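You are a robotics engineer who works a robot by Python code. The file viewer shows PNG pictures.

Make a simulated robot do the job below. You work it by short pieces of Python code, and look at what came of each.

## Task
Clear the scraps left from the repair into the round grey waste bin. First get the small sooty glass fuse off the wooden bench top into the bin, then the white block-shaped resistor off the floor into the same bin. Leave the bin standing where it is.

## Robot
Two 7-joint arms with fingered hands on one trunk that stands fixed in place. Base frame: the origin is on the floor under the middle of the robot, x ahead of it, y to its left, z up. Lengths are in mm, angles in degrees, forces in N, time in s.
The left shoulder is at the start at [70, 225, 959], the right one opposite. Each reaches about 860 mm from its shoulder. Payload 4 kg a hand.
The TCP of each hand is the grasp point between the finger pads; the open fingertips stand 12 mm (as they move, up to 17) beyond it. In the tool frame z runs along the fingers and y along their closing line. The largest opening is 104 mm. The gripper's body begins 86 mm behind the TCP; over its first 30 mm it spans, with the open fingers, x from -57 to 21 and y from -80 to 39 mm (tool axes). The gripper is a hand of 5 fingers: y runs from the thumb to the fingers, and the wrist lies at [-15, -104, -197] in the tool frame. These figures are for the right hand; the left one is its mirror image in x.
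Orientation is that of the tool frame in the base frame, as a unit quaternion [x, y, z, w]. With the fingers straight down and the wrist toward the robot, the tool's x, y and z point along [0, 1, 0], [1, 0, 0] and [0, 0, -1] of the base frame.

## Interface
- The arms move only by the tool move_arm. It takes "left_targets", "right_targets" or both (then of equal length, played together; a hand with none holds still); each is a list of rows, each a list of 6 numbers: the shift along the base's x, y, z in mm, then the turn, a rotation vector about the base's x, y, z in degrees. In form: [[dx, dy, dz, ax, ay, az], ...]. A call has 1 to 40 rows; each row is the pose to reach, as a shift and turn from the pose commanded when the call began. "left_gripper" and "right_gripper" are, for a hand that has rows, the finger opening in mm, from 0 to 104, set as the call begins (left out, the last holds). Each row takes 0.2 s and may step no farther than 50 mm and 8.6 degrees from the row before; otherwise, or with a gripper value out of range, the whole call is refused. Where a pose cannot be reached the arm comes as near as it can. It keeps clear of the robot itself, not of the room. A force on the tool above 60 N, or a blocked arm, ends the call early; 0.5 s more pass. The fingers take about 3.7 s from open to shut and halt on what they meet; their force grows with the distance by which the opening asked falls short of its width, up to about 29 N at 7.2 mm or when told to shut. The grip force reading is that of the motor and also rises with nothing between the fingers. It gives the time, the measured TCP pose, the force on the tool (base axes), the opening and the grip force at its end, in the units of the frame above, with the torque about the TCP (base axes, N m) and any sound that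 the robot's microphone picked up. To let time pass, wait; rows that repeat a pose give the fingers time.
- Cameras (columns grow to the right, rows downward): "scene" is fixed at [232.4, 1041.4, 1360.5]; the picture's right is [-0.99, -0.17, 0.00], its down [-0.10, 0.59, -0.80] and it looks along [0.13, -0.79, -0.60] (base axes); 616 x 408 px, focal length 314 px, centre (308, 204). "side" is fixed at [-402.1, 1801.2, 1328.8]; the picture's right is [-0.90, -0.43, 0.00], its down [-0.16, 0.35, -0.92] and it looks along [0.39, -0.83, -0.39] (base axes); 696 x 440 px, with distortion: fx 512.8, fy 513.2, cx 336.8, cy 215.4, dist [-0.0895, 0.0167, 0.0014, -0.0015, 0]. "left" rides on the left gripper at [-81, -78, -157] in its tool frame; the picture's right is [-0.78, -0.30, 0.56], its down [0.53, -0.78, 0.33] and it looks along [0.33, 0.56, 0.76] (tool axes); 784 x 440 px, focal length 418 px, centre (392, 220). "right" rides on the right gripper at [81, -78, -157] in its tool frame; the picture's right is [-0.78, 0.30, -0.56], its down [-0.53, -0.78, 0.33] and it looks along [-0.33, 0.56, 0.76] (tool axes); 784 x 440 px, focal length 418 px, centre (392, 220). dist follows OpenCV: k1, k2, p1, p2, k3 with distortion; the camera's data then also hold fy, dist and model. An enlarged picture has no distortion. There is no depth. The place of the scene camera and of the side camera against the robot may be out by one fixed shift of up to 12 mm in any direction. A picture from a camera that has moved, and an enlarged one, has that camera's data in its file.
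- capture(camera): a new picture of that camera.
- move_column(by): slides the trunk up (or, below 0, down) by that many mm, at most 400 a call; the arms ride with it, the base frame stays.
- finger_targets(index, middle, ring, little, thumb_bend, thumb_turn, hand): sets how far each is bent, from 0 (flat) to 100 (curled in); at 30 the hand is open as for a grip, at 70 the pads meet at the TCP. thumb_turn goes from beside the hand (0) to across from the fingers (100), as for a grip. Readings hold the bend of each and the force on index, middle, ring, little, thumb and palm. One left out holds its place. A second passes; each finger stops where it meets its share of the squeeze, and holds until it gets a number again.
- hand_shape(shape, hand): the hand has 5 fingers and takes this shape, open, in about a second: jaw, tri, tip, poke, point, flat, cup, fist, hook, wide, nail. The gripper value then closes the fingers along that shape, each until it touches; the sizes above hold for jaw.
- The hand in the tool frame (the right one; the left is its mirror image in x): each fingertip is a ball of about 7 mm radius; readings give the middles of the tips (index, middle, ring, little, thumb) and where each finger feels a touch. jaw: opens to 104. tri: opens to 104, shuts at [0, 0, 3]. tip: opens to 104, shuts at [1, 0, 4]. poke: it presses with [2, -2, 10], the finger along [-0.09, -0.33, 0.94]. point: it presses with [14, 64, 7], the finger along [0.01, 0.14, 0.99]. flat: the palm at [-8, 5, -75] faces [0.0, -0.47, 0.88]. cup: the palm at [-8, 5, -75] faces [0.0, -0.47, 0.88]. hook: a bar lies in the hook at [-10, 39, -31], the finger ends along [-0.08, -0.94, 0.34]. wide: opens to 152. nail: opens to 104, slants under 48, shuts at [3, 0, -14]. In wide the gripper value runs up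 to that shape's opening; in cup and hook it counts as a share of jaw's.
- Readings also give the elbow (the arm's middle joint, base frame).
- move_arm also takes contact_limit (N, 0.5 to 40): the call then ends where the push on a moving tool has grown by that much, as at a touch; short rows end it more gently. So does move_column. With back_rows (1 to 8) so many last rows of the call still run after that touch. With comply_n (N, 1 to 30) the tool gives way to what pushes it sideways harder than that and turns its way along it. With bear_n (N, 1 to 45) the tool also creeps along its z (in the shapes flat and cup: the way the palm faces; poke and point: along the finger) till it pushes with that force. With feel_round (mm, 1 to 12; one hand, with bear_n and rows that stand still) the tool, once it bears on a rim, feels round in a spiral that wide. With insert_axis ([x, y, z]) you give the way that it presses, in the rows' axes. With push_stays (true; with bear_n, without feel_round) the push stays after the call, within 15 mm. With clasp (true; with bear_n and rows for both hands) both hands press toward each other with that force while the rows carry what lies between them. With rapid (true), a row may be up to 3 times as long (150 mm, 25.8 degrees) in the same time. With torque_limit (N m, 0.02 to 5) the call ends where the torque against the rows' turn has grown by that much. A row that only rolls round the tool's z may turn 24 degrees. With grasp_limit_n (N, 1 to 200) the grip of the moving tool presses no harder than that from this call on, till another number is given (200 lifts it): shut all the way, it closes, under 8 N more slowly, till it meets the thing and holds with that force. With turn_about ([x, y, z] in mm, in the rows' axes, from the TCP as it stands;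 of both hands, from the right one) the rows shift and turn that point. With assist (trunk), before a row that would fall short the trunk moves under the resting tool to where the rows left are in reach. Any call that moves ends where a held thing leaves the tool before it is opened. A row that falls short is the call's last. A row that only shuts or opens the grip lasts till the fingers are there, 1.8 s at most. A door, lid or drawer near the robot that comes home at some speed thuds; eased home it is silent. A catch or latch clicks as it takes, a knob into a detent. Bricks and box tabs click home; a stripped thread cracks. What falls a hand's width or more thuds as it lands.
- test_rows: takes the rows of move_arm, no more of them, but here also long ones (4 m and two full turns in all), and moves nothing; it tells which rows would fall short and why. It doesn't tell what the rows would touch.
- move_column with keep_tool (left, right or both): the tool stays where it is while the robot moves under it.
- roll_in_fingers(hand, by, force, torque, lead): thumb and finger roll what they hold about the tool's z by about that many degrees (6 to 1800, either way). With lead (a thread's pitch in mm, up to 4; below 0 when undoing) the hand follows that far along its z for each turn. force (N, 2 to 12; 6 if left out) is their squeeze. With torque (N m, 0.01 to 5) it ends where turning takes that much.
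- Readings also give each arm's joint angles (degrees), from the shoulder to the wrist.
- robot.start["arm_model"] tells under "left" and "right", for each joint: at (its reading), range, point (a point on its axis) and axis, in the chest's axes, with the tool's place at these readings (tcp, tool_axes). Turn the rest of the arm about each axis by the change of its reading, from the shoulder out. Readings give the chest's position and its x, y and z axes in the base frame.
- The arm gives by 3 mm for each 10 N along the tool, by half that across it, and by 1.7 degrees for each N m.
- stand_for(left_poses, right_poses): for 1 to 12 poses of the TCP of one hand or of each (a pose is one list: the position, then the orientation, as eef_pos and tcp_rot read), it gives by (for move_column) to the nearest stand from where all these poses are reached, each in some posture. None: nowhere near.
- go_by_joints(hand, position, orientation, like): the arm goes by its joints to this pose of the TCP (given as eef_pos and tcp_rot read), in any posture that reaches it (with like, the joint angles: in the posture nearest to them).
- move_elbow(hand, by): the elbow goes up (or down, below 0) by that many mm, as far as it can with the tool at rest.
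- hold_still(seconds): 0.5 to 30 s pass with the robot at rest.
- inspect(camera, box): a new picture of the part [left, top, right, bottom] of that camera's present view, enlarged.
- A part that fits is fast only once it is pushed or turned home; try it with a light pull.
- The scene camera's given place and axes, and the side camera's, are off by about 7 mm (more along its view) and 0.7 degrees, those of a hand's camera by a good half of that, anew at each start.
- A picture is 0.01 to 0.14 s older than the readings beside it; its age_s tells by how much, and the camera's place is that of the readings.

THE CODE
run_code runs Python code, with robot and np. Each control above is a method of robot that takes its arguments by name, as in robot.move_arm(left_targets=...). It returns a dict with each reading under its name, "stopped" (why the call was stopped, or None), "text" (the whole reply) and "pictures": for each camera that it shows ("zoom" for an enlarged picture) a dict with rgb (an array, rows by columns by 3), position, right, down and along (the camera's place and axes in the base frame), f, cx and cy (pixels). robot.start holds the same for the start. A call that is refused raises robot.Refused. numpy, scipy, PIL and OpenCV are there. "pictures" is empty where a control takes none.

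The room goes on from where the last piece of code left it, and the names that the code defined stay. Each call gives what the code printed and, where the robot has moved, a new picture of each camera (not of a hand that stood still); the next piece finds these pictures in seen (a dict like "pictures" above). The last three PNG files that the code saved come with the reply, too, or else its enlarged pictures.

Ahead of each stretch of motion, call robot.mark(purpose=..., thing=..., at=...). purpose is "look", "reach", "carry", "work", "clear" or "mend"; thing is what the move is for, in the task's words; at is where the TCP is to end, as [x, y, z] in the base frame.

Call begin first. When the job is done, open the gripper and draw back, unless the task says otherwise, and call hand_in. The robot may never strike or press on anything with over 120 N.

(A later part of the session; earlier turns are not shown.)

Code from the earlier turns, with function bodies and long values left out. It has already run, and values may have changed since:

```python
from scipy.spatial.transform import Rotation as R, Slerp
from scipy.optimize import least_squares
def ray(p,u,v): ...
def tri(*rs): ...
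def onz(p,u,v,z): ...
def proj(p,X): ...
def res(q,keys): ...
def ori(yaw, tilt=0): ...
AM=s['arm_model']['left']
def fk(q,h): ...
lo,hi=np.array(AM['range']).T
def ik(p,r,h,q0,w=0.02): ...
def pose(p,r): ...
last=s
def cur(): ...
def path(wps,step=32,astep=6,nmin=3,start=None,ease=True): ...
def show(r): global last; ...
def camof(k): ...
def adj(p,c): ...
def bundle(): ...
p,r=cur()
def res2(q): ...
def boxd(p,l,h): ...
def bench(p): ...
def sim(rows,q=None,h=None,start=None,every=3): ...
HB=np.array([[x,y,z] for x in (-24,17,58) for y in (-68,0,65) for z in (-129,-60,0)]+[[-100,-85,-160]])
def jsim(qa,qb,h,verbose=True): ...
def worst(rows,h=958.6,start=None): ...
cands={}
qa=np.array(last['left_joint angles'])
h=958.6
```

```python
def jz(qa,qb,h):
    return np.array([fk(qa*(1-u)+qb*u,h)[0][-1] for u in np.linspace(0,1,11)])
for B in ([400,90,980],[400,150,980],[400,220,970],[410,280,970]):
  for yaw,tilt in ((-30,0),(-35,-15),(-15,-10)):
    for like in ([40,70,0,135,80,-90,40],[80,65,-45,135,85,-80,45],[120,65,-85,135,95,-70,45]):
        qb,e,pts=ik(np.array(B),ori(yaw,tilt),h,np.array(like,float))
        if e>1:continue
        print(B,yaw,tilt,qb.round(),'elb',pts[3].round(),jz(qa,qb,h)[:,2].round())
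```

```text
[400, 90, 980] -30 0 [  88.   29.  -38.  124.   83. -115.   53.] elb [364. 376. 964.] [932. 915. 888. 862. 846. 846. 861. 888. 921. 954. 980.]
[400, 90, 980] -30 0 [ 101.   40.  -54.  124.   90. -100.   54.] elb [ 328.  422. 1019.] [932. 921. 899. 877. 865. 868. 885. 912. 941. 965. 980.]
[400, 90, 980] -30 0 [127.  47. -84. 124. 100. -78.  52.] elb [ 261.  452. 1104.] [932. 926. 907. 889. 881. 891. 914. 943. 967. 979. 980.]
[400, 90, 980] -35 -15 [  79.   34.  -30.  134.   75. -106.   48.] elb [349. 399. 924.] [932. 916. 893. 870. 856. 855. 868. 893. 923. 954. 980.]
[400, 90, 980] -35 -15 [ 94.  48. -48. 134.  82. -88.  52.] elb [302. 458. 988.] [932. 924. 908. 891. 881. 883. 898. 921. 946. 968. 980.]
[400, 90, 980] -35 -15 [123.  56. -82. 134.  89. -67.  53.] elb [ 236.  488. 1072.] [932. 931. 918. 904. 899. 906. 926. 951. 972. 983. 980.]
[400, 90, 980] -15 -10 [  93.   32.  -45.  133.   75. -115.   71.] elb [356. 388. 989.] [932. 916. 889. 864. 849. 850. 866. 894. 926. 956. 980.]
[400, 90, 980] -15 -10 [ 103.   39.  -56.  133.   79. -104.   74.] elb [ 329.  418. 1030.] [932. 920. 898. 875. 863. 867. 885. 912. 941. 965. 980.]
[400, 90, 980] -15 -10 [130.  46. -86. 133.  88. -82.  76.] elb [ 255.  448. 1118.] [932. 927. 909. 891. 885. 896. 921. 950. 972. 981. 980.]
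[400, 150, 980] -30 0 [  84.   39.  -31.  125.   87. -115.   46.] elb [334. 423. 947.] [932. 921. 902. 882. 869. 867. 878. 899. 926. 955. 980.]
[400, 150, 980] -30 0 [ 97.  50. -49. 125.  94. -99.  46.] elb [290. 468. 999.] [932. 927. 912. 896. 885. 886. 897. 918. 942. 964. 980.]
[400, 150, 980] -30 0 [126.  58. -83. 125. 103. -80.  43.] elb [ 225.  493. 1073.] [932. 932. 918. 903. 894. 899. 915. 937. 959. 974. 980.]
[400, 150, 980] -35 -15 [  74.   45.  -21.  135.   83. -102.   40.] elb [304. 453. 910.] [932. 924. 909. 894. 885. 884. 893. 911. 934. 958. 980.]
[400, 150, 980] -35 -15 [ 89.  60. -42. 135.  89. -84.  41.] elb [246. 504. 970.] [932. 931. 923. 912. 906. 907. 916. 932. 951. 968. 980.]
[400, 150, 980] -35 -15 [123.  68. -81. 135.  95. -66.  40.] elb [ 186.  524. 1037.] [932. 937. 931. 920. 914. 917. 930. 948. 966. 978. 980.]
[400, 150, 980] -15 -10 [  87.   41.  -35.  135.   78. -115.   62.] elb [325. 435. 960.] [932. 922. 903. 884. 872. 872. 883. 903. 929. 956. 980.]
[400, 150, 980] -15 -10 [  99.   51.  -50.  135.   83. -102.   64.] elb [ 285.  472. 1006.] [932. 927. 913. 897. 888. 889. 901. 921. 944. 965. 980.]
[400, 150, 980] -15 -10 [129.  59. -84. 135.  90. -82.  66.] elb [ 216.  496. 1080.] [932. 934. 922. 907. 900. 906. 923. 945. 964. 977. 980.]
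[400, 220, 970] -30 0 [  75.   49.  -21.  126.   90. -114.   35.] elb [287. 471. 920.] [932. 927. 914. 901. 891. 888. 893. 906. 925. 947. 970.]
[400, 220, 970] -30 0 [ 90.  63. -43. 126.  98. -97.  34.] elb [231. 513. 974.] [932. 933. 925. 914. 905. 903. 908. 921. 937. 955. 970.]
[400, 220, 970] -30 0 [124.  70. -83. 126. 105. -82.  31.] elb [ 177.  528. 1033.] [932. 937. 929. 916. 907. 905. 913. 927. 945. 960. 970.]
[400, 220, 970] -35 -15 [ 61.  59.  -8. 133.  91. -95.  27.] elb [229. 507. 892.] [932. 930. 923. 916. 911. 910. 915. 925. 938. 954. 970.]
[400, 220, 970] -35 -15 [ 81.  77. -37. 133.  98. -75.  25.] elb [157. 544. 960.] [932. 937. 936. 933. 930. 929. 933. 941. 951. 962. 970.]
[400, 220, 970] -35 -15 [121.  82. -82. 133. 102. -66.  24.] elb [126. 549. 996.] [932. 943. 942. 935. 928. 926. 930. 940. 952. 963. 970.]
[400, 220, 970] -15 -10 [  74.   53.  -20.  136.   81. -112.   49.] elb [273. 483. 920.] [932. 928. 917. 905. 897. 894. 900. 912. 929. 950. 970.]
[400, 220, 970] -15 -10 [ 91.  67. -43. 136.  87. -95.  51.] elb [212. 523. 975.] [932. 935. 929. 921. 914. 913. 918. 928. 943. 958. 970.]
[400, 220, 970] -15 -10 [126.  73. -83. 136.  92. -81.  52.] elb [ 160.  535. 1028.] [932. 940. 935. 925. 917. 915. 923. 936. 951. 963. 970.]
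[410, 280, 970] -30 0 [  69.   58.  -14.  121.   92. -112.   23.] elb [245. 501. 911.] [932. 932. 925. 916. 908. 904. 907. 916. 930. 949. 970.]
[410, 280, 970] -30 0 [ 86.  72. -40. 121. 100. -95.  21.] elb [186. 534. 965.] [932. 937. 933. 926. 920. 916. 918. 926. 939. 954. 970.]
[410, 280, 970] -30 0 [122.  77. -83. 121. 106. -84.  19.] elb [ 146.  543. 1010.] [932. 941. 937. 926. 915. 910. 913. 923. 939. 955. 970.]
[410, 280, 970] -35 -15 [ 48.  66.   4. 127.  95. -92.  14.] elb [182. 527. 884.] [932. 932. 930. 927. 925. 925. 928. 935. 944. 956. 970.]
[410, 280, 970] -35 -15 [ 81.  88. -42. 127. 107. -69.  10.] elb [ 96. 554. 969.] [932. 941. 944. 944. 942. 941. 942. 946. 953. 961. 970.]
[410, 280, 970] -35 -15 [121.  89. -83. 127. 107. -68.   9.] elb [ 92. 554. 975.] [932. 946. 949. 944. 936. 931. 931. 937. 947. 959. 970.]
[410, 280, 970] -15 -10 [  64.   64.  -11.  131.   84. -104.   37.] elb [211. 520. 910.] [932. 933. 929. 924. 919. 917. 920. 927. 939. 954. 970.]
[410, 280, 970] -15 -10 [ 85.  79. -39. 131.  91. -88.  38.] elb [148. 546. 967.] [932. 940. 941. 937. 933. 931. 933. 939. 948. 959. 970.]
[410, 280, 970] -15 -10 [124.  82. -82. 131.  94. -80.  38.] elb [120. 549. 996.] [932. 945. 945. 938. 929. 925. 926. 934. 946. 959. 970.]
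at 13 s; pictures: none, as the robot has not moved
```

```python
HB=np.array([[x,y,z] for x in (-24,17,58) for y in (-68,0,58) for z in (-129,-70)]+[[x,y,z] for x in (-15,15,50) for y in (-45,0,45) for z in (-35,)]+[[x,y,-6] for x in (-10,5) for y in (-40,0,35)]+[[-100,-85,-160]])
t=np.linspace(0,1,15)[:,None]
outs=[]
for B in ([380,150,990],[380,150,1010],[370,170,1000],[385,130,1010],[360,160,990]):
  for yaw,tilt in ((-35,-15),(-45,-15),(-35,-8),(-25,-12)):
    for like in ([90,65,-45,135,85,-80,45],[115,65,-75,135,95,-70,45]):
        qb,e,pts=ik(np.array(B),ori(yaw,tilt),h,np.array(like,float))
        if e>1:continue
        fo=pts[3]*(1-t)+pts[5]*t;fo[:,2]=880
        hb=B+ori(yaw,tilt).apply(HB);hb[:,2]=880
        print(B,yaw,tilt,qb.round(),'elb',pts[3].round(),'zmin',jz(qa,qb,h)[:,2].min().round(),jsim(qa,qb,h,False),'col',bench(fo).min().round(),bench(hb).min().round())
```

```text
[380, 150, 990] -35 -15 [ 94.  62. -44. 136.  93. -84.  43.] elb [236. 509. 985.] zmin 918.0 (array([169.,  19.]), 54) col 119.0 28.0
[380, 150, 990] -35 -15 [118.  68. -72. 136.  98. -71.  42.] elb [ 189.  525. 1030.] zmin 925.0 (array([201.,  27.]), 57) col 119.0 28.0
[380, 150, 990] -45 -15 [ 89.  64. -41. 133.  99. -79.  30.] elb [229. 514. 972.] zmin 919.0 (array([170.,  20.]), 51) col 100.0 21.0
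[380, 150, 990] -45 -15 [115.  70. -70. 133. 105. -67.  27.] elb [ 183.  530. 1019.] zmin 925.0 (array([199.,  27.]), 55) col 100.0 21.0
[380, 150, 990] -35 -8 [ 97.  57. -46. 132.  96. -91.  43.] elb [258. 494. 997.] zmin 909.0 (array([157.,   7.]), 62) col 102.0 30.0
[380, 150, 990] -35 -8 [120.  64. -73. 132. 102. -77.  41.] elb [ 209.  512. 1045.] zmin 916.0 (array([191.,  16.]), 62) col 102.0 30.0
[380, 150, 990] -25 -12 [100.  57. -48. 136.  90. -93.  56.] elb [ 258.  493. 1005.] zmin 910.0 (array([163.,   8.]), 62) col 125.0 31.0
[380, 150, 990] -25 -12 [122.  63. -73. 136.  94. -80.  55.] elb [ 207.  511. 1052.] zmin 919.0 (array([195.,  19.]), 62) col 128.0 31.0
[380, 150, 1010] -35 -15 [ 97.  60. -43. 133.  95. -86.  43.] elb [245. 503. 995.] zmin 924.0 (array([167.,  24.]), 55) col 119.0 28.0
[380, 150, 1010] -35 -15 [120.  67. -70. 133. 100. -73.  41.] elb [ 194.  521. 1039.] zmin 931.0 (array([205.,  33.]), 58) col 119.0 28.0
[380, 150, 1010] -45 -15 [ 92.  61. -40. 130. 101. -82.  30.] elb [239. 508. 981.] zmin 924.0 (array([165.,  25.]), 52) col 100.0 21.0
[380, 150, 1010] -45 -15 [116.  69. -69. 130. 107. -69.  27.] elb [ 190.  525. 1026.] zmin 931.0 (array([203.,  33.]), 56) col 100.0 21.0
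[380, 150, 1010] -35 -8 [100.  55. -46. 129.  98. -93.  43.] elb [ 264.  488. 1008.] zmin 914.0 (array([157.,  12.]), 63) col 102.0 30.0
[380, 150, 1010] -35 -8 [122.  62. -71. 129. 104. -79.  40.] elb [ 213.  508. 1054.] zmin 922.0 (array([194.,  21.]), 63) col 102.0 30.0
[380, 150, 1010] -25 -12 [103.  55. -47. 133.  92. -95.  55.] elb [ 262.  487. 1016.] zmin 916.0 (array([161.,  14.]), 62) col 121.0 31.0
[380, 150, 1010] -25 -12 [124.  62. -72. 133.  97. -81.  54.] elb [ 209.  507. 1061.] zmin 925.0 (array([199.,  25.]), 62) col 128.0 31.0
[370, 170, 1000] -35 -15 [ 94.  66. -41. 136.  98. -84.  40.] elb [215. 521. 985.] zmin 932.0 (array([188.,  34.]), 50) col 129.0 11.0
[370, 170, 1000] -35 -15 [120.  72. -70. 136. 102. -73.  38.] elb [ 169.  533. 1023.] zmin 932.0 (array([217.,  37.]), 57) col 129.0 11.0
[370, 170, 1000] -45 -15 [ 89.  67. -38. 132. 104. -80.  27.] elb [208. 525. 973.] zmin 932.0 (array([189.,  34.]), 47) col 110.0 10.0
[370, 170, 1000] -45 -15 [116.  74. -69. 132. 109. -69.  24.] elb [ 164.  537. 1013.] zmin 932.0 (array([214.,  37.]), 55) col 110.0 10.0
[370, 170, 1000] -35 -8 [ 98.  61. -44. 131. 100. -92.  40.] elb [241. 505. 996.] zmin 922.0 (array([171.,  21.]), 58) col 112.0 17.0
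[370, 170, 1000] -35 -8 [121.  67. -71. 131. 105. -79.  38.] elb [ 191.  522. 1038.] zmin 928.0 (array([206.,  28.]), 62) col 112.0 17.0
[370, 170, 1000] -25 -12 [100.  61. -45. 136.  94. -93.  53.] elb [ 238.  506. 1004.] zmin 924.0 (array([178.,  24.]), 58) col 136.0 16.0
[370, 170, 1000] -25 -12 [123.  67. -71. 136.  98. -81.  51.] elb [ 188.  522. 1044.] zmin 931.0 (array([211.,  32.]), 61) col 136.0 16.0
[385, 130, 1010] -35 -15 [ 99.  55. -45. 133.  92. -87.  46.] elb [ 264.  489. 1002.] zmin 915.0 (array([156.,  14.]), 58) col 114.0 39.0
[385, 130, 1010] -35 -15 [121.  63. -71. 133.  98. -73.  45.] elb [ 212.  509. 1050.] zmin 924.0 (array([194.,  25.]), 58) col 115.0 39.0
[385, 130, 1010] -45 -15 [ 94.  57. -43. 130.  98. -82.  34.] elb [259. 495. 987.] zmin 916.0 (array([151.,  16.]), 55) col 95.0 22.0
[385, 130, 1010] -45 -15 [117.  65. -70. 130. 104. -69.  31.] elb [ 208.  515. 1036.] zmin 924.0 (array([193.,  26.]), 56) col 95.0 22.0
[385, 130, 1010] -35 -8 [101.  51. -48. 128.  96. -93.  45.] elb [ 281.  473. 1015.] zmin 906.0 (array([144.,   3.]), 65) col 97.0 36.0
[385, 130, 1010] -35 -8 [122.  58. -73. 128. 102. -79.  43.] elb [ 228.  495. 1064.] zmin 915.0 (array([183.,  14.]), 63) col 101.0 36.0
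[385, 130, 1010] -25 -12 [104.  51. -50. 133.  90. -96.  58.] elb [ 280.  472. 1024.] zmin 907.0 (array([147.,   4.]), 66) col 103.0 51.0
[385, 130, 1010] -25 -12 [125.  58. -74. 133.  95. -81.  57.] elb [ 225.  493. 1073.] zmin 917.0 (array([187.,  17.]), 62) col 126.0 51.0
[360, 160, 990] -35 -15 [ 94.  65. -41. 139.  97. -84.  43.] elb [218. 519. 985.] zmin 930.0 (array([186.,  31.]), 47) col 139.0 25.0
[360, 160, 990] -35 -15 [120.  72. -70. 139. 101. -72.  42.] elb [ 171.  533. 1025.] zmin 932.0 (array([216.,  37.]), 54) col 139.0 25.0
[360, 160, 990] -45 -15 [ 89.  67. -38. 136. 103. -79.  30.] elb [208. 525. 973.] zmin 930.0 (array([189.,  32.]), 44) col 120.0 21.0
[360, 160, 990] -45 -15 [116.  74. -69. 136. 108. -68.  27.] elb [ 164.  537. 1013.] zmin 932.0 (array([214.,  37.]), 52) col 120.0 21.0
[360, 160, 990] -35 -8 [ 98.  60. -44. 134. 100. -91.  44.] elb [243. 504. 997.] zmin 920.0 (array([170.,  18.]), 56) col 122.0 28.0
[360, 160, 990] -35 -8 [121.  67. -71. 134. 105. -78.  41.] elb [ 193.  521. 1040.] zmin 926.0 (array([205.,  26.]), 59) col 122.0 28.0
[360, 160, 990] -25 -12 [101.  60. -45. 139.  94. -93.  56.] elb [ 242.  503. 1006.] zmin 922.0 (array([176.,  21.]), 56) col 141.0 29.0
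[360, 160, 990] -25 -12 [124.  66. -71. 139.  98. -81.  55.] elb [ 191.  519. 1047.] zmin 930.0 (array([210.,  30.]), 58) col 147.0 29.0
at 13 s; pictures: none, as the robot has not moved
```

```python
B=np.array([360,145,1008.]);rB=ori(-33,-15)
qb,e,pts=ik(B,rB,h,np.array([112,67,-68,135,97,-72,44.]))
print(qb,e);print(jsim(qa,qb,h,True))
hb=B+rB.apply(HB);hb[:,2]=880;print(bench(hb).min())
st=(B-[0,0,300],rB)
rows=path([([385,105,590],ori(-30,0)),([390,115,440],ori(-25,18)),([392,125,320],ori(-20,25))],start=st)
q2,st2=sim(rows,q=qb,h=658.6,start=st,every=2)
rows=path([([392,125,110],ori(-20,25))],start=st2)
q3,st3=sim(rows,q=q2,h=658.6,start=st2,every=2)
```

```text
[118.4  65.7 -64.6 136.8  99.8 -77.3  47.6] 0.001391657599136596
0.00 [545. 538. 932.] z [-0.  0. -1.] elb [ 153.  511. 1102.] wr [ 460.  474. 1129.] fore 221 hand 37
0.08 [516. 546. 941.] z [ 0.  -0.1 -1. ] elb [ 118.  524. 1092.] wr [ 424.  492. 1137.] fore 228 hand 45
0.17 [493. 541. 941.] z [ 0.1 -0.1 -1. ] elb [  90.  534. 1073.] wr [ 392.  504. 1137.] fore 229 hand 44
0.25 [479. 524. 938.] z [ 0.1 -0.2 -1. ] elb [  72.  543. 1049.] wr [ 369.  506. 1132.] fore 226 hand 40
0.33 [473. 495. 936.] z [ 0.1 -0.3 -1. ] elb [  64.  549. 1023.] wr [ 353.  500. 1125.] fore 221 hand 37
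0.42 [471. 457. 937.] z [ 0.1 -0.3 -0.9] elb [ 67. 553. 997.] wr [ 344.  485. 1120.] fore 216 hand 39
0.50 [470. 410. 945.] z [ 0.1 -0.4 -0.9] elb [ 79. 555. 976.] wr [ 339.  462. 1119.] fore 212 hand 47
0.58 [466. 359. 958.] z [ 0.1 -0.4 -0.9] elb [ 98. 554. 963.] wr [ 334.  432. 1124.] fore 212 hand 59
0.67 [456. 306. 975.] z [ 0.1 -0.4 -0.9] elb [122. 551. 958.] wr [ 327.  396. 1133.] fore 213 hand 73
0.75 [439. 255. 991.] z [ 0.1 -0.4 -0.9] elb [148. 546. 964.] wr [ 314.  357. 1146.] fore 216 hand 86
0.83 [ 416.  209. 1003.] z [ 0.1 -0.3 -0.9] elb [171. 539. 980.] wr [ 295.  317. 1158.] fore 219 hand 99
0.92 [ 388.  172. 1009.] z [ 0.2 -0.3 -1. ] elb [ 190.  529. 1006.] wr [ 270.  277. 1168.] fore 220 hand 119
1.00 [ 360.  145. 1008.] z [ 0.2 -0.1 -1. ] elb [ 200.  518. 1039.] wr [ 241.  240. 1171.] fore 229 hand 137
(array([212.,  37.]), 53)
38.43531099038121
0 [362.8 140.  698.8] e0 q [118.  64. -66. 137.  98. -77.  49.] elb [207. 515. 740.] wr [246. 233. 865.] fore 137 hand 55
2 [375.4 118.  652.2] e0 q [114.  58. -72. 138.  92. -78.  54.] elb [242. 495. 743.] wr [272. 199. 833.] fore 120 hand 105
4 [384.7 105.1 594.5] e0 q [109.  53. -78. 137.  86. -79.  59.] elb [272. 475. 733.] wr [300. 171. 791.] fore 120 hand 129
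6 [387.6 107.2 534.4] e0 q [103.  50. -85. 136.  82. -79.  60.] elb [291. 465. 713.] wr [326. 158. 743.] fore 118 hand 126
8 [389.3 112.3 472.7] e0 q [ 97.  48. -91. 133.  77. -79.  61.] elb [305. 455. 688.] wr [351. 148. 690.] fore 104 hand 122
10 [390.6 117.2 411.5] e0 q [ 91.  46. -96. 129.  72. -77.  62.] elb [314. 448. 660.] wr [369. 143. 633.] fore 91 hand 118
12 [391.6 122.3 350.5] e0 q [  84.   44. -101.  124.   66.  -74.   63.] elb [319. 441. 631.] wr [382. 142. 573.] fore 83 hand 114
14 [392. 125. 320.] e0 q [  81.   43. -103.  122.   63.  -72.   64.] elb [319. 437. 616.] wr [386. 143. 543.] fore 80 hand 112
0 [392. 125. 310.] e0 q [  80.   43. -104.  121.   62.  -71.   64.] elb [320. 436. 611.] wr [386. 143. 533.] fore 80 hand 112
2 [392. 125. 260.] e0 q [  75.   41. -106.  117.   56.  -67.   64.] elb [320. 429. 585.] wr [386. 143. 483.] fore 81 hand 112
4 [392. 125. 200.] e0 q [  69.   39. -109.  109.   50.  -61.   65.] elb [318. 416. 554.] wr [386. 143. 423.] fore 83 hand 112
6 [392. 125. 140.] e0 q [  63.   35. -111.  100.   45.  -55.   65.] elb [316. 400. 523.] wr [386. 143. 363.] fore 86 hand 112
8 [392. 125. 110.] e0 q [  60.   33. -111.   95.   43.  -52.   65.] elb [313. 389. 507.] wr [386. 143. 333.] fore 88 hand 112
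at 13 s; pictures: none, as the robot has not moved
```

```python
robot.mark(purpose='carry',thing='small sooty glass fuse',at=[392,125,110])
show(robot.go_by_joints(hand='left',position=B.tolist(),orientation=rB.as_quat().tolist(),like=qb.tolist()))
p,r=cur();hb=p+r.apply(HB);hb[:,2]=880
fo=np.array(last['left_elbow'])*(1-t)+(p+r.apply([15,-104,-197]))*t;fo[:,2]=880
print(bench(hb).min(),bench(fo).min())
```

```text
Traceback (most recent call last):
  File "code21", line 3, in <module>
    show(robot.go_by_joints(hand='left',position=B.tolist(),orientation=rB.as_quat().tolist(),like=qb.tolist()))
         ~~~~~~~~~~~~~~~~~~^^^^^^^^^^^^^^^^^^^^^^^^^^^^^^^^^^^^^^^^^^^^^^^^^^^^^^^^^^^^^^^^^^^^^^^^^^^^^^^^^^^^
Refused: it found no way there; nothing moved
at 13 s; pictures: scene, side
```

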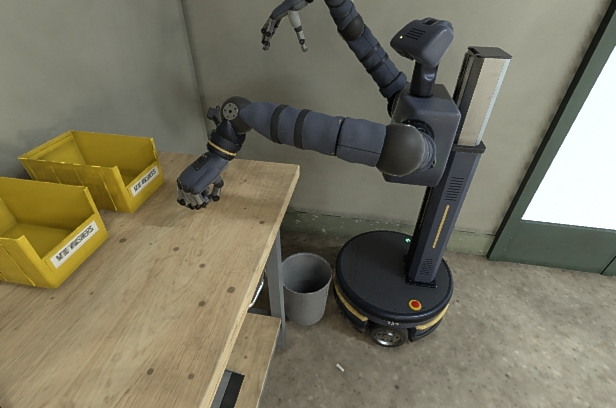

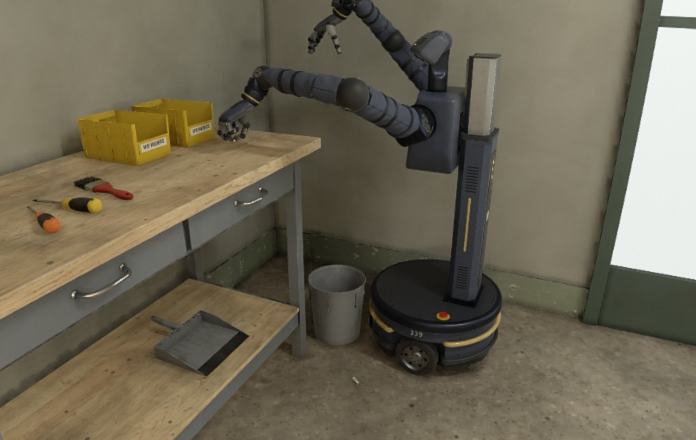

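```python
for Bx,yaw,tilt in (([360,145,1008],-33,-15),([380,150,1000],-35,-15),([400,220,985],-35,-15),([420,260,985],-30,-12),([380,120,950],-25,0)):
    rows=path([(Bx,ori(yaw,tilt))],step=30)
    print(Bx,robot.test_rows(left_targets=rows)['text'].split('\n')[0],robot.stand_for(left_poses=[pose(Bx,ori(yaw,tilt))])['text'])
    for like in ([60,70,-10,130,90,-90,30],[85,75,-40,130,98,-75,30],[115,75,-70,130,98,-75,30]):
        qb,e,pts=ik(np.array(Bx),ori(yaw,tilt),h,np.array(like,float))
        print('   ',qb.round(),round(e,1),pts[3].round(),jz(qa,qb,h)[:,2].min().round(),jsim(qa,qb,h,False))
```

```text
[360, 145, 1008] every row is in reach by: 0.0
    [  87.   48.  -26.  137.   91. -103.   50.] 0.0 [297. 465. 964.] 913.0 (array([107.,  11.]), 59)
    [100.  60. -44. 137.  96. -88.  49.] 0.0 [ 243.  503. 1005.] 929.0 (array([175.,  29.]), 52)
    [121.  66. -67. 137. 100. -76.  47.] 0.0 [ 195.  519. 1043.] 932.0 (array([212.,  37.]), 54)
[380, 150, 1000] every row is in reach by: 0.0
    [  82.   49.  -25.  135.   89. -100.   44.] 0.0 [292. 469. 946.] 905.0 (array([101.,   4.]), 64)
    [ 96.  61. -44. 135.  94. -85.  43.] 0.0 [239. 507. 991.] 921.0 (array([170.,  22.]), 54)
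    [117.  67. -69. 135.  99. -73.  42.] 0.0 [ 195.  522. 1032.] 928.0 (array([203.,  30.]), 57)
[400, 220, 985] every row is in reach by: 0.0
    [ 67.  63. -14. 131.  93. -92.  27.] 0.0 [221. 515. 916.] 921.0 (array([160.,  22.]), 54)
    [ 86.  76. -40. 131. 100. -77.  26.] 0.0 [165. 541. 967.] 932.0 (array([216.,  37.]), 52)
    [113.  80. -70. 131. 103. -70.  24.] 0.0 [138. 546. 995.] 932.0 (array([217.,  37.]), 65)
[420, 260, 985] every row is in reach by: 0.0
    [ 66.  65. -15. 126.  92. -95.  24.] 0.0 [210. 522. 919.] 923.0 (array([168.,  24.]), 61)
    [ 85.  77. -41. 126.  98. -81.  23.] 0.0 [158. 543. 967.] 932.0 (array([216.,  36.]), 62)
    [113.  81. -71. 126. 102. -74.  21.] 0.0 [134. 547. 993.] 930.0 (array([215.,  33.]), 76)
[380, 120, 950] every row is in reach by: 0.0
    [  86.   38.  -39.  133.   85. -113.   60.] 0.0 [339. 416. 954.] 852.0 (array([69.,  0.]), 99)
    [100.  48. -56. 133.  91. -98.  60.] 0.0 [ 299.  457. 1012.] 872.0 (array([126.,   0.]), 82)
    [119.  53. -77. 133.  96. -84.  59.] 0.0 [ 257.  476. 1066.] 882.0 (array([155.,   0.]), 72)
at 13 s; pictures: scene, side
```

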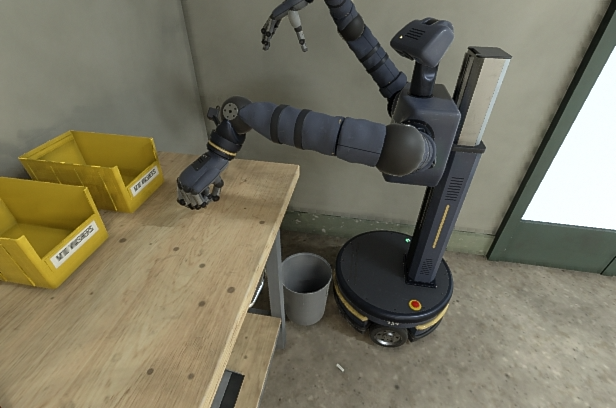

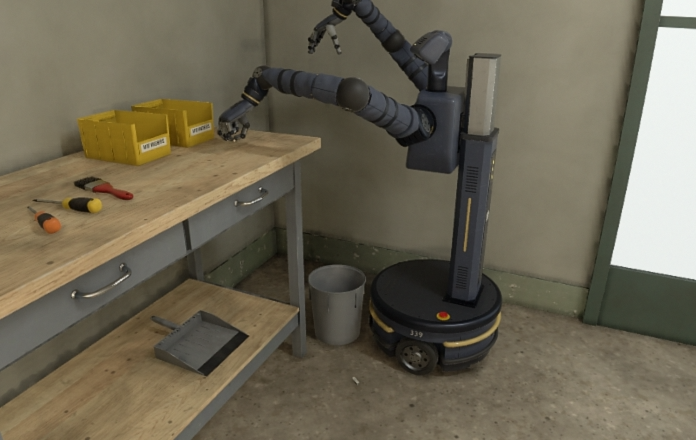

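```python
B=np.array([400,220,990.]);rB=ori(-35,-15)
qb,e,pts=ik(B,rB,h,np.array([95,77,-50,131,101,-74,25.]))
print(qb,jsim(qa,qb,h,False))
try:
    show(robot.go_by_joints(hand='left',position=B.tolist(),orientation=rB.as_quat().tolist(),like=qb.tolist()))
except robot.Refused as ex:print(ex)
```

```text
[ 95.5  77.2 -49.8 130.5 101.2 -74.9  25.2] (array([219.,  37.]), 56)
it found no way there; nothing moved
at 13 s; pictures: scene, side
```

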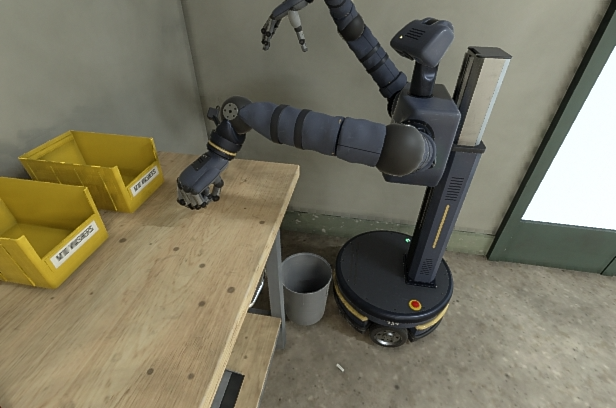

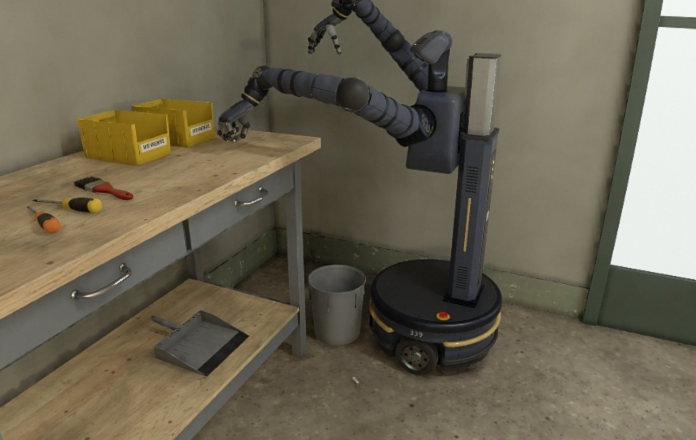

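```python
rows=path([([430,360,1010],ori(-10,-15))],step=28)
sim(rows,every=3)
print(robot.test_rows(left_targets=rows)['text'].split('\n')[0])
show(robot.move_arm(left_targets=rows))
qa=np.array(last['left_joint angles'])
B=np.array([360,140,1000.]);rB=ori(-33,-15)
for like in ([80,60,-20,135,92,-95,50],[95,62,-40,135,95,-88,48],[112,67,-68,135,97,-72,44.]):
    qb,e,pts=ik(B,rB,h,np.array(like,float));print(qb,pts[3],jz(qa,qb,h)[:,2].round(),jsim(qa,qb,h,False))
```

```text
0 [540.1 531.9 934.3] e0 q [-22. 117.  29.  89.  83. -73.  58.] elb [ 146.  514. 1099.] wr [ 452.  470. 1130.] fore 221 hand 33
3 [509.7 484.5 955.2] e0 q [-11. 108.  30. 102.  81. -75.  51.] elb [ 109.  535. 1066.] wr [ 395.  445. 1143.] fore 231 hand 48
6 [475.6 431.1 978.7] e0 q [ -2.  99.  34. 113.  84. -78.  40.] elb [  89.  549. 1023.] wr [ 340.  423. 1156.] fore 246 hand 65
9 [ 441.4  377.8 1002.2] e0 q [  3.  94.  38. 119.  91. -78.  29.] elb [ 84. 553. 995.] wr [ 295.  406. 1169.] fore 263 hand 85
11 [ 430.  360. 1010.] e0 q [  4.  93.  39. 121.  95. -78.  26.] elb [ 83. 554. 991.] wr [ 283.  401. 1173.] fore 269 hand 92
every row is in reach
stopped: None
t: 15.8
left_eef_pos: [427.4, 359.7, 1008.9]
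left_tcp_rot: [0.758, 0.639, 0.082, 0.102]
left_wrist_force: [0.7, 0.4, 0.1]
left_moment: [-0.05, -0.04, 0.01]
left_grip_width: 1.2
left_finger_force: 4.5
left_shape: nail
left_bend: [76.0, 99.0, 100.0, 100.0, 50.0, 100.0]
left_finger forces: [3.6, 0.0, 0.0, 0.0, 3.8, 0.0]
left_fingertips: [[-3.7, 5.9, -14.3], [8.7, -2.7, -56.2], [25.4, -5.2, -63.5], [37.0, -5.3, -68.5], [-3.2, -8.5, -14.9]]
left_touch: [[-1.7, 1.4, -9.8], -, -, -, [-1.8, -4.2, -10.5]]
left_joint angles: [7.3, 92.8, 36.6, 121.5, 94.4, -78.1, 26.6]
left_elbow: [83.3, 554.5, 987.0]
left joints allow a turn about the tool's z of: [180.0, -160.0]
trunk travel left (down, up): [-454.0, 486.0]
chest position: [0.5, -0.3, 958.5]
[ 87.5  49.7 -28.7 138.1  91.  -99.9  51. ] [291.3 470.3 966.5] [1009.  999.  991.  986.  983.  983.  986.  990.  994.  998. 1000.] (array([113.,  77.]), 23)
[ 97.3  58.  -41.4 138.1  94.2 -89.3  50.5] [252.8 497.5 997.1] [1009. 1002.  996.  993.  992.  993.  995.  998. 1001. 1001. 1000.] (array([160.,  85.]), 15)
[117.8  65.3 -65.2 138.1  98.3 -76.6  49.1] [ 202.5  517.1 1038.1] [1009. 1004. 1001. 1000. 1001. 1003. 1006. 1007. 1007. 1005. 1000.] (array([211.,  92.]), 16)
at 16 s; pictures: scene, left, side
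```

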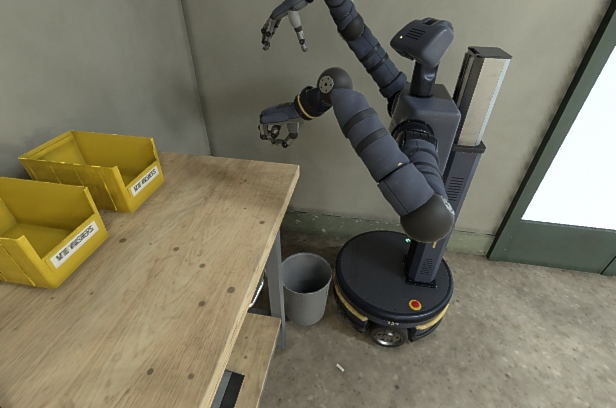

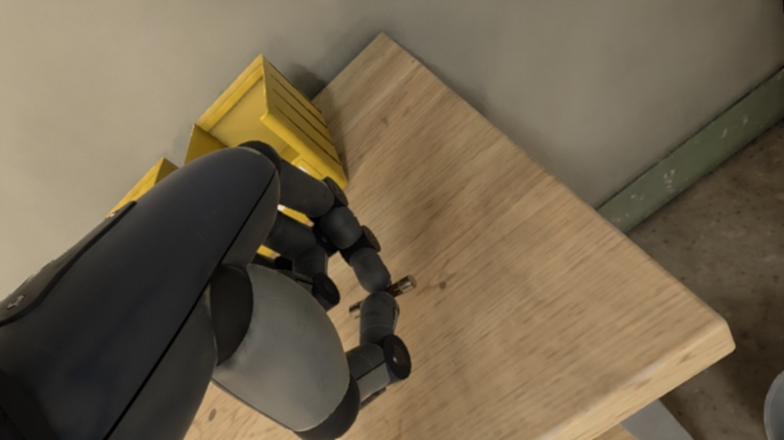

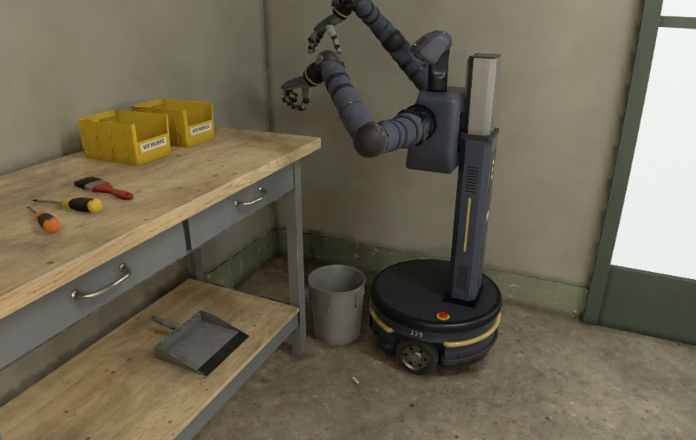

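```python
B=np.array([375,115,990.]);rB=ori(-30,-12)
qb,e,pts=ik(B,rB,h,np.array([104,60,-55,135,95,-85,50.]))
fo=pts[3]*(1-t)+pts[5]*t;fo[:,2]=880
hb=B+rB.apply(HB);hb[:,2]=880
mn,dev=jsim(qa,qb,h,False)
print(qb,pts[3],jz(qa,qb,h)[:,2].round(),mn,bench(fo).min(),bench(hb).min())
if mn[1]>50:
  try:
    show(robot.go_by_joints(hand='left',position=B.tolist(),orientation=rB.as_quat().tolist(),like=qb.tolist()))
    p,r=cur();hb=p+r.apply(HB);hb[:,2]=880
    fo=np.array(last['left_elbow'])*(1-t)+(p+r.apply([15,-104,-197]))*t;fo[:,2]=880
    print(bench(hb).min(),bench(fo).min())
  except robot.Refused as ex:print(ex)
```

```text
[107.2  53.9 -56.5 135.9  91.  -87.   56.6] [ 265.5  481.4 1030.7] [1009.  999.  992.  987.  986.  987.  990.  993.  994.  993.  990.] [157.  79.] 117.46681478482157 62.935062044329484
it found no way there; nothing moved
at 16 s; pictures: scene, side
```

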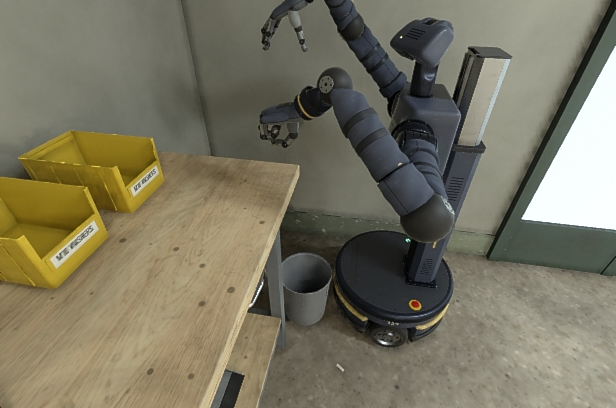

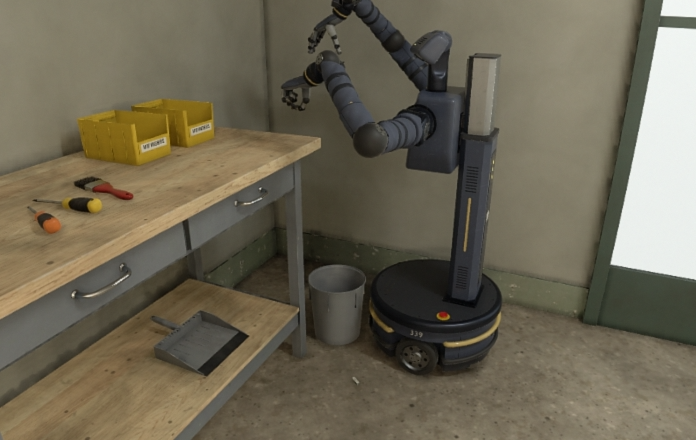

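```python
p,r=cur()
def elb(q,p,r,h,dz):
    z0=fk(q,h)[0][3][2]
    for z in np.linspace(z0,z0+dz,16)[1:]:
        q0=q.copy()
        def f(q):
            pts,T=fk(q,h);return np.r_[pts[-1]-p,(T*r.inv()).as_rotvec()*300,pts[3][2]-z,0.01*(q-q0)]
        q=least_squares(f,q0,bounds=(lo,hi)).x
    return q,fk(q,h)[0][3]
B=np.array([378,115,960.]);rB=ori(-30,-12)
rows=path([(B,rB)],step=30)
for dz in (-50,-80):
    q1,el=elb(qa,p,r,h,dz);print(dz,q1,el)
    q2,_=sim(rows,q=q1,every=2)
```

```text
-50 [ 56.8  78.5  -4.5 121.5  87.4 -92.5  26.7] [137.1 547.9 938.6]
0 [ 425.6  350.6 1007.1] e0 q [ 58.  77.  -6. 123.  87. -93.  28.] elb [143. 547. 937.] wr [ 279.  394. 1171.] fore 226 hand 89
2 [416.4 305.3 998. ] e0 q [ 64.  72. -10. 128.  87. -97.  33.] elb [174. 537. 931.] wr [ 275.  357. 1163.] fore 203 hand 82
4 [405.4 250.9 987.2] e0 q [  71.   64.  -17.  133.   86. -100.   39.] elb [217. 520. 928.] wr [ 270.  313. 1154.] fore 168 hand 73
6 [394.5 196.6 976.3] e0 q [  76.   56.  -23.  137.   85. -103.   46.] elb [261. 493. 931.] wr [ 266.  268. 1145.] fore 126 hand 66
8 [383.5 142.2 965.4] e0 q [  80.   47.  -30.  139.   82. -104.   53.] elb [303. 458. 937.] wr [ 263.  223. 1136.] fore 87 hand 62
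10 [378. 115. 960.] e0 q [  82.   42.  -33.  140.   81. -105.   55.] elb [323. 437. 940.] wr [ 261.  200. 1131.] fore 72 hand 73
-80 [  56.2   68.5    2.4  121.5   82.  -103.    25.8] [180.7 532.3 908.6]
0 [ 425.6  350.6 1007.1] e0 q [  57.   68.    1.  123.   82. -103.   27.] elb [184. 531. 908.] wr [ 279.  394. 1171.] fore 189 hand 89
2 [416.4 305.3 998. ] e0 q [  62.   64.   -4.  128.   83. -105.   32.] elb [207. 521. 908.] wr [ 275.  357. 1163.] fore 172 hand 82
4 [405.4 250.9 987.2] e0 q [  68.   58.  -11.  133.   84. -107.   39.] elb [242. 503. 910.] wr [ 270.  313. 1154.] fore 142 hand 73
6 [394.5 196.6 976.3] e0 q [  73.   51.  -18.  137.   83. -108.   46.] elb [280. 476. 915.] wr [ 266.  268. 1145.] fore 104 hand 66
8 [383.5 142.2 965.4] e0 q [  77.   42.  -25.  139.   80. -109.   52.] elb [318. 440. 921.] wr [ 263.  223. 1136.] fore 68 hand 62
10 [378. 115. 960.] e0 q [  79.   38.  -29.  140.   79. -110.   54.] elb [335. 420. 924.] wr [ 261.  200. 1131.] fore 53 hand 73
at 16 s; pictures: none, as the robot has not moved
```

```python
def colclear(q,B,rB):
    pts=fk(q,h)[0];fo=pts[3]*(1-t)+pts[5]*t;fo[:,2]=880
    hb=B+rB.apply(HB);hb[:,2]=880
    return pts[3].round(),bench(fo).min().round(),bench(hb).min().round()
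import io,contextlib
for dz in (-35,-42,-50):
    q1,el=elb(qa,p,r,h,dz);print(dz,q1,el)
    for B,yaw,tilt in (([375,120,980],-35,-12),([365,125,990],-42,-12),([355,130,1000],-42,-10),([365,125,940],-45,-5)):
        B=np.array(B,float);rB=ori(yaw,tilt);rows=path([(B,rB)],step=30)
        with contextlib.redirect_stdout(io.StringIO()):q2,_=sim(rows,q=q1)
        print('   ',B,yaw,tilt,q2.round(),colclear(q2,B,rB))
```

```text
-35 [ 60.4  82.8 -10.7 121.5  89.7 -87.9  26.9] [118.6 551.8 953.6]
    [375. 120. 980.] -35 -12 [  85.   45.  -33.  136.   87. -100.   50.] (array([312., 450., 954.]), np.float64(71.0), np.float64(52.0))
    [365. 125. 990.] -42 -12 [ 84.  47. -29. 135.  93. -98.  42.] (array([303., 459., 952.]), np.float64(80.0), np.float64(45.0))
    [ 355.  130. 1000.] -42 -10 [  87.   46.  -29.  133.   96. -100.   43.] (array([305., 457., 965.]), np.float64(78.0), np.float64(52.0))
    [365. 125. 940.] -45 -5 [ 78.  47. -32. 136.  92. -98.  39.] (array([302., 458., 927.]), np.float64(81.0), np.float64(40.0))
-42 [ 58.2  80.9  -7.3 121.5  88.6 -90.   26.8] [127.  550.2 946.6]
    [375. 120. 980.] -35 -12 [  84.   44.  -31.  136.   86. -102.   49.] (array([315., 447., 951.]), np.float64(68.0), np.float64(52.0))
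    [365. 125. 990.] -42 -12 [ 83.  46. -28. 135.  92. -99.  42.] (array([307., 455., 949.]), np.float64(76.0), np.float64(45.0))
    [ 355.  130. 1000.] -42 -10 [  87.   45.  -28.  133.   96. -101.   43.] (array([309., 453., 962.]), np.float64(74.0), np.float64(52.0))
    [365. 125. 940.] -45 -5 [ 77.  46. -31. 136.  91. -99.  39.] (array([305., 454., 922.]), np.float64(78.0), np.float64(40.0))
-50 [ 56.8  78.5  -4.5 121.5  87.4 -92.5  26.7] [137.1 547.9 938.6]
    [375. 120. 980.] -35 -12 [  83.   43.  -30.  136.   86. -103.   49.] (array([318., 443., 947.]), np.float64(65.0), np.float64(52.0))
    [365. 125. 990.] -42 -12 [  83.   45.  -27.  135.   92. -100.   42.] (array([310., 451., 945.]), np.float64(73.0), np.float64(45.0))
    [ 355.  130. 1000.] -42 -10 [  86.   44.  -27.  133.   96. -103.   44.] (array([313., 449., 959.]), np.float64(70.0), np.float64(52.0))
    [365. 125. 940.] -45 -5 [  76.   45.  -30.  136.   91. -100.   39.] (array([308., 450., 918.]), np.float64(75.0), np.float64(40.0))
at 16 s; pictures: none, as the robot has not moved
```

```python
show(robot.move_elbow(hand='left',by=-40))
B=np.array([365,125,970.]);rB=ori(-42,-10)
rows=path([(B,rB)],step=30);q2,_=sim(rows,every=2);print(colclear(q2,B,rB))
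print(robot.test_rows(left_targets=rows)['text'].split('\n')[0])
```

```text
stopped: None
t: 16.9
left_eef_pos: [429.6, 359.5, 1009.2]
left_tcp_rot: [0.758, 0.639, 0.081, 0.102]
left_wrist_force: [0.6, -0.7, -0.6]
left_moment: [-0.05, -0.03, -0.04]
left_grip_width: 1.2
left_finger_force: 4.3
left_shape: nail
left_bend: [76.0, 99.0, 100.0, 100.0, 50.0, 100.0]
left_finger forces: [3.7, 0.0, 0.1, 0.0, 3.7, 0.0]
left_fingertips: [[-3.7, 5.9, -14.3], [8.7, -2.7, -56.2], [25.4, -5.2, -63.5], [37.0, -5.3, -68.5], [-3.2, -8.5, -14.9]]
left_touch: [[-2.4, 0.8, -10.0], -, -, -, [-1.4, -5.1, -10.9]]
left_joint angles: [-15.6, 92.0, 60.2, 121.5, 93.6, -79.4, 26.7]
left_elbow: [85.5, 552.9, 981.0]
left hand out of reach, approached as far as the arm can: row 1
trunk travel left (down, up): [-454.0, 486.0]
chest position: [0.7, -0.1, 959.0]
0 [ 427.2  350.8 1007.7] e0 q [-16.  93.  60. 122.  95. -79.  27.] elb [ 88. 554. 987.] wr [ 282.  395. 1172.] fore 266 hand 90
2 [ 415.2  307.4 1000.5] e0 q [-16.  95.  60. 126.  98. -75.  28.] elb [  92.  552. 1001.] wr [ 277.  365. 1167.] fore 268 hand 84
4 [400.9 255.3 991.8] e0 q [-18. 100.  60. 130. 102. -70.  30.] elb [ 101.  547. 1025.] wr [ 274.  328. 1161.] fore 272 hand 78
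6 [386.5 203.2 983.1] e0 q [-20. 106.  61. 134. 106. -64.  32.] elb [ 115.  538. 1056.] wr [ 272.  289. 1155.] fore 274 hand 72
8 [372.2 151.1 974.4] e0 q [-23. 113.  63. 136. 109. -57.  33.] elb [ 134.  521. 1091.] wr [ 273.  249. 1149.] fore 272 hand 67
10 [365. 125. 970.] e0 q [-24. 117.  64. 136. 109. -53.  34.] elb [ 147.  509. 1109.] wr [ 273.  228. 1146.] fore 269 hand 72
(array([ 147.,  509., 1109.]), np.float64(111.0), np.float64(45.0))
every row is in reach
at 17 s; pictures: scene, side
```

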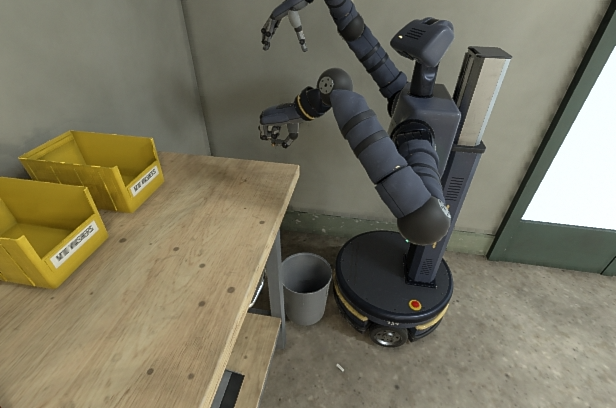

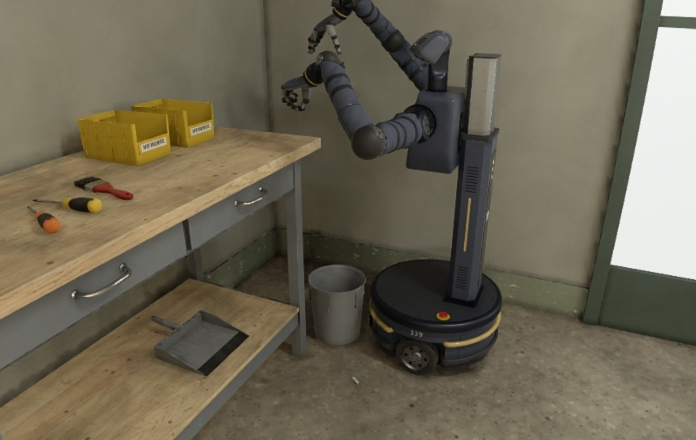

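```python
AP=np.array(AM['point']+[AM['tcp']],float);AX=np.array(AM['axis'],float);AX/=np.linalg.norm(AX,axis=1)[:,None];AT=np.array(AM['tool_axes'],float);Q0=np.array(AM['at'])
def rod(a,th):
    K=np.array([[0,-a[2],a[1]],[a[2],0,-a[0]],[-a[1],a[0],0]]);return np.eye(3)+np.sin(th)*K+(1-np.cos(th))*K@K
def fk2(q,h):
    pts=AP.copy();ax=AX.copy();T=AT.copy()
    for i in range(7):
        M=rod(ax[i],np.radians(q[i]-Q0[i])).T
        pts[i+1:]=(pts[i+1:]-pts[i])@M+pts[i];ax[i+1:]=ax[i+1:]@M;T=T@M
    pts[:,2]+=h
    return pts,T.T,ax
def track(q,p,M,h,n=5):
    q=q.copy()
    for k in range(n+2):
        pts,T,ax=fk2(q,h);E=M@T.T
        e=np.r_[p-pts[-1],150*np.array([E[2,1]-E[1,2],E[0,2]-E[2,0],E[1,0]-E[0,1]])]
        J=np.r_[np.cross(ax,pts[-1]-pts[:7]).T,300*ax.T]
        q+=np.degrees(J.T@np.linalg.solve(J@J.T+np.eye(6),e/max(1,n-k)))
    return q,fk2(q,h)[0]
def sim2(rows,q=None,h=None,start=None,every=0):
    p0,r0=start or cur();q=np.array(last['left_joint angles'] if q is None else q,float);h=h or last['chest position'][2]
    lim=fo_=hb_=1e9;dq=0
    for i,w in enumerate(rows):
        p=p0+w[:3];r=R.from_rotvec(w[3:],degrees=True)*r0
        qn,pts=track(q,p,r.as_matrix(),h);dq=max(dq,abs(qn-q).max());q=qn
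        a=bench(pts[3]*(1-t)+pts[5]*t).min();b=bench(p+r.apply(HB)).min()
        lim=min(lim,(q-lo).min(),(hi-q).min());fo_=min(fo_,a);hb_=min(hb_,b)
        if every and (i%every==0 or i==len(rows)-1):print(i,p.round(),'q',q.round(),'elb',pts[3].round(),'wr',pts[5].round(),'fore %.0f hand %.0f'%(a,b))
    return q,(p,r),np.array([lim,fo_,hb_,dq])
def wp(W,yaw,tilt):
    r=ori(yaw,tilt);return (np.array(W,float)-r.apply([15,-104,-197]),r)
rows=path([wp([245,400,1130],-45,0),wp([250,405,1030],-55,12),wp([260,385,880],-55,18),wp([295,280,760],-45,22),wp([375,140,700],-25,25)],step=30)
print(len(rows),sim2(rows,every=2)[2])
print(robot.test_rows(left_targets=rows)['text'].split('\n')[0])
```

```text
0 [ 421.  355. 1008.] q [-15.  92.  61. 122.  96. -80.  25.] elb [ 86. 554. 982.] wr [ 278.  402. 1173.] fore 267 hand 103
2 [383. 335. 997.] q [-14.  89.  62. 124. 106. -84.  16.] elb [ 81. 555. 967.] wr [ 261.  404. 1171.] fore 270 hand 101
4 [344. 321. 973.] q [-13.  85.  63. 127. 113. -88.   8.] elb [ 77. 555. 948.] wr [ 249.  404. 1158.] fore 266 hand 82
6 [314. 316. 941.] q [-14.  82.  62. 130. 117. -92.   2.] elb [ 72. 554. 928.] wr [ 245.  401. 1136.] fore 257 hand 62
8 [291. 324. 899.] q [-16.  77.  60. 134. 117. -97.  -5.] elb [ 63. 550. 900.] wr [ 245.  402. 1104.] fore 238 hand 37
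10 [275. 344. 839.] q [ -21.   69.   57.  137.  110. -102.  -14.] elb [ 43. 539. 859.] wr [ 248.  407. 1052.] fore 203 hand 20
12 [271. 347. 781.] q [ -26.   63.   51.  140.   99. -100.  -19.] elb [ 21. 526. 833.] wr [252. 400. 997.] fore 162 hand 14
14 [270. 346. 720.] q [-32.  59.  43. 141.  86. -95. -24.] elb [ -2. 514. 815.] wr [255. 391. 938.] fore 133 hand 35
16 [270. 345. 663.] q [-35.  56.  33. 139.  75. -89. -27.] elb [-17. 505. 807.] wr [260. 386. 883.] fore 123 hand 64
18 [275. 326. 611.] q [-32.  57.  17. 137.  64. -82. -23.] elb [ -6. 504. 799.] wr [269. 363. 831.] fore 118 hand 55
20 [289. 284. 563.] q [-19.  52.  -4. 134.  50. -82. -13.] elb [ 23. 482. 757.] wr [283. 315. 785.] fore 125 hand 56
22 [306. 241. 530.] q [-10.  42. -17. 129.  38. -86.  -7.] elb [ 47. 441. 710.] wr [300. 266. 752.] fore 136 hand 67
24 [330. 197. 503.] q [ -3.  32. -25. 122.  28. -89.  -0.] elb [ 74. 394. 675.] wr [325. 219. 726.] fore 131 hand 80
26 [361. 148. 484.] q [  3.  22. -30. 113.  20. -91.   7.] elb [105. 341. 652.] wr [357. 167. 706.] fore 145 hand 102
28 [379. 122. 478.] q [  6.  17. -31. 108.  16. -92.  10.] elb [123. 313. 645.] wr [375. 140. 700.] fore 158 hand 119
29 [  2.6 118.   14.1  11.3]
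every row is in reach
at 17 s; pictures: scene, side
```

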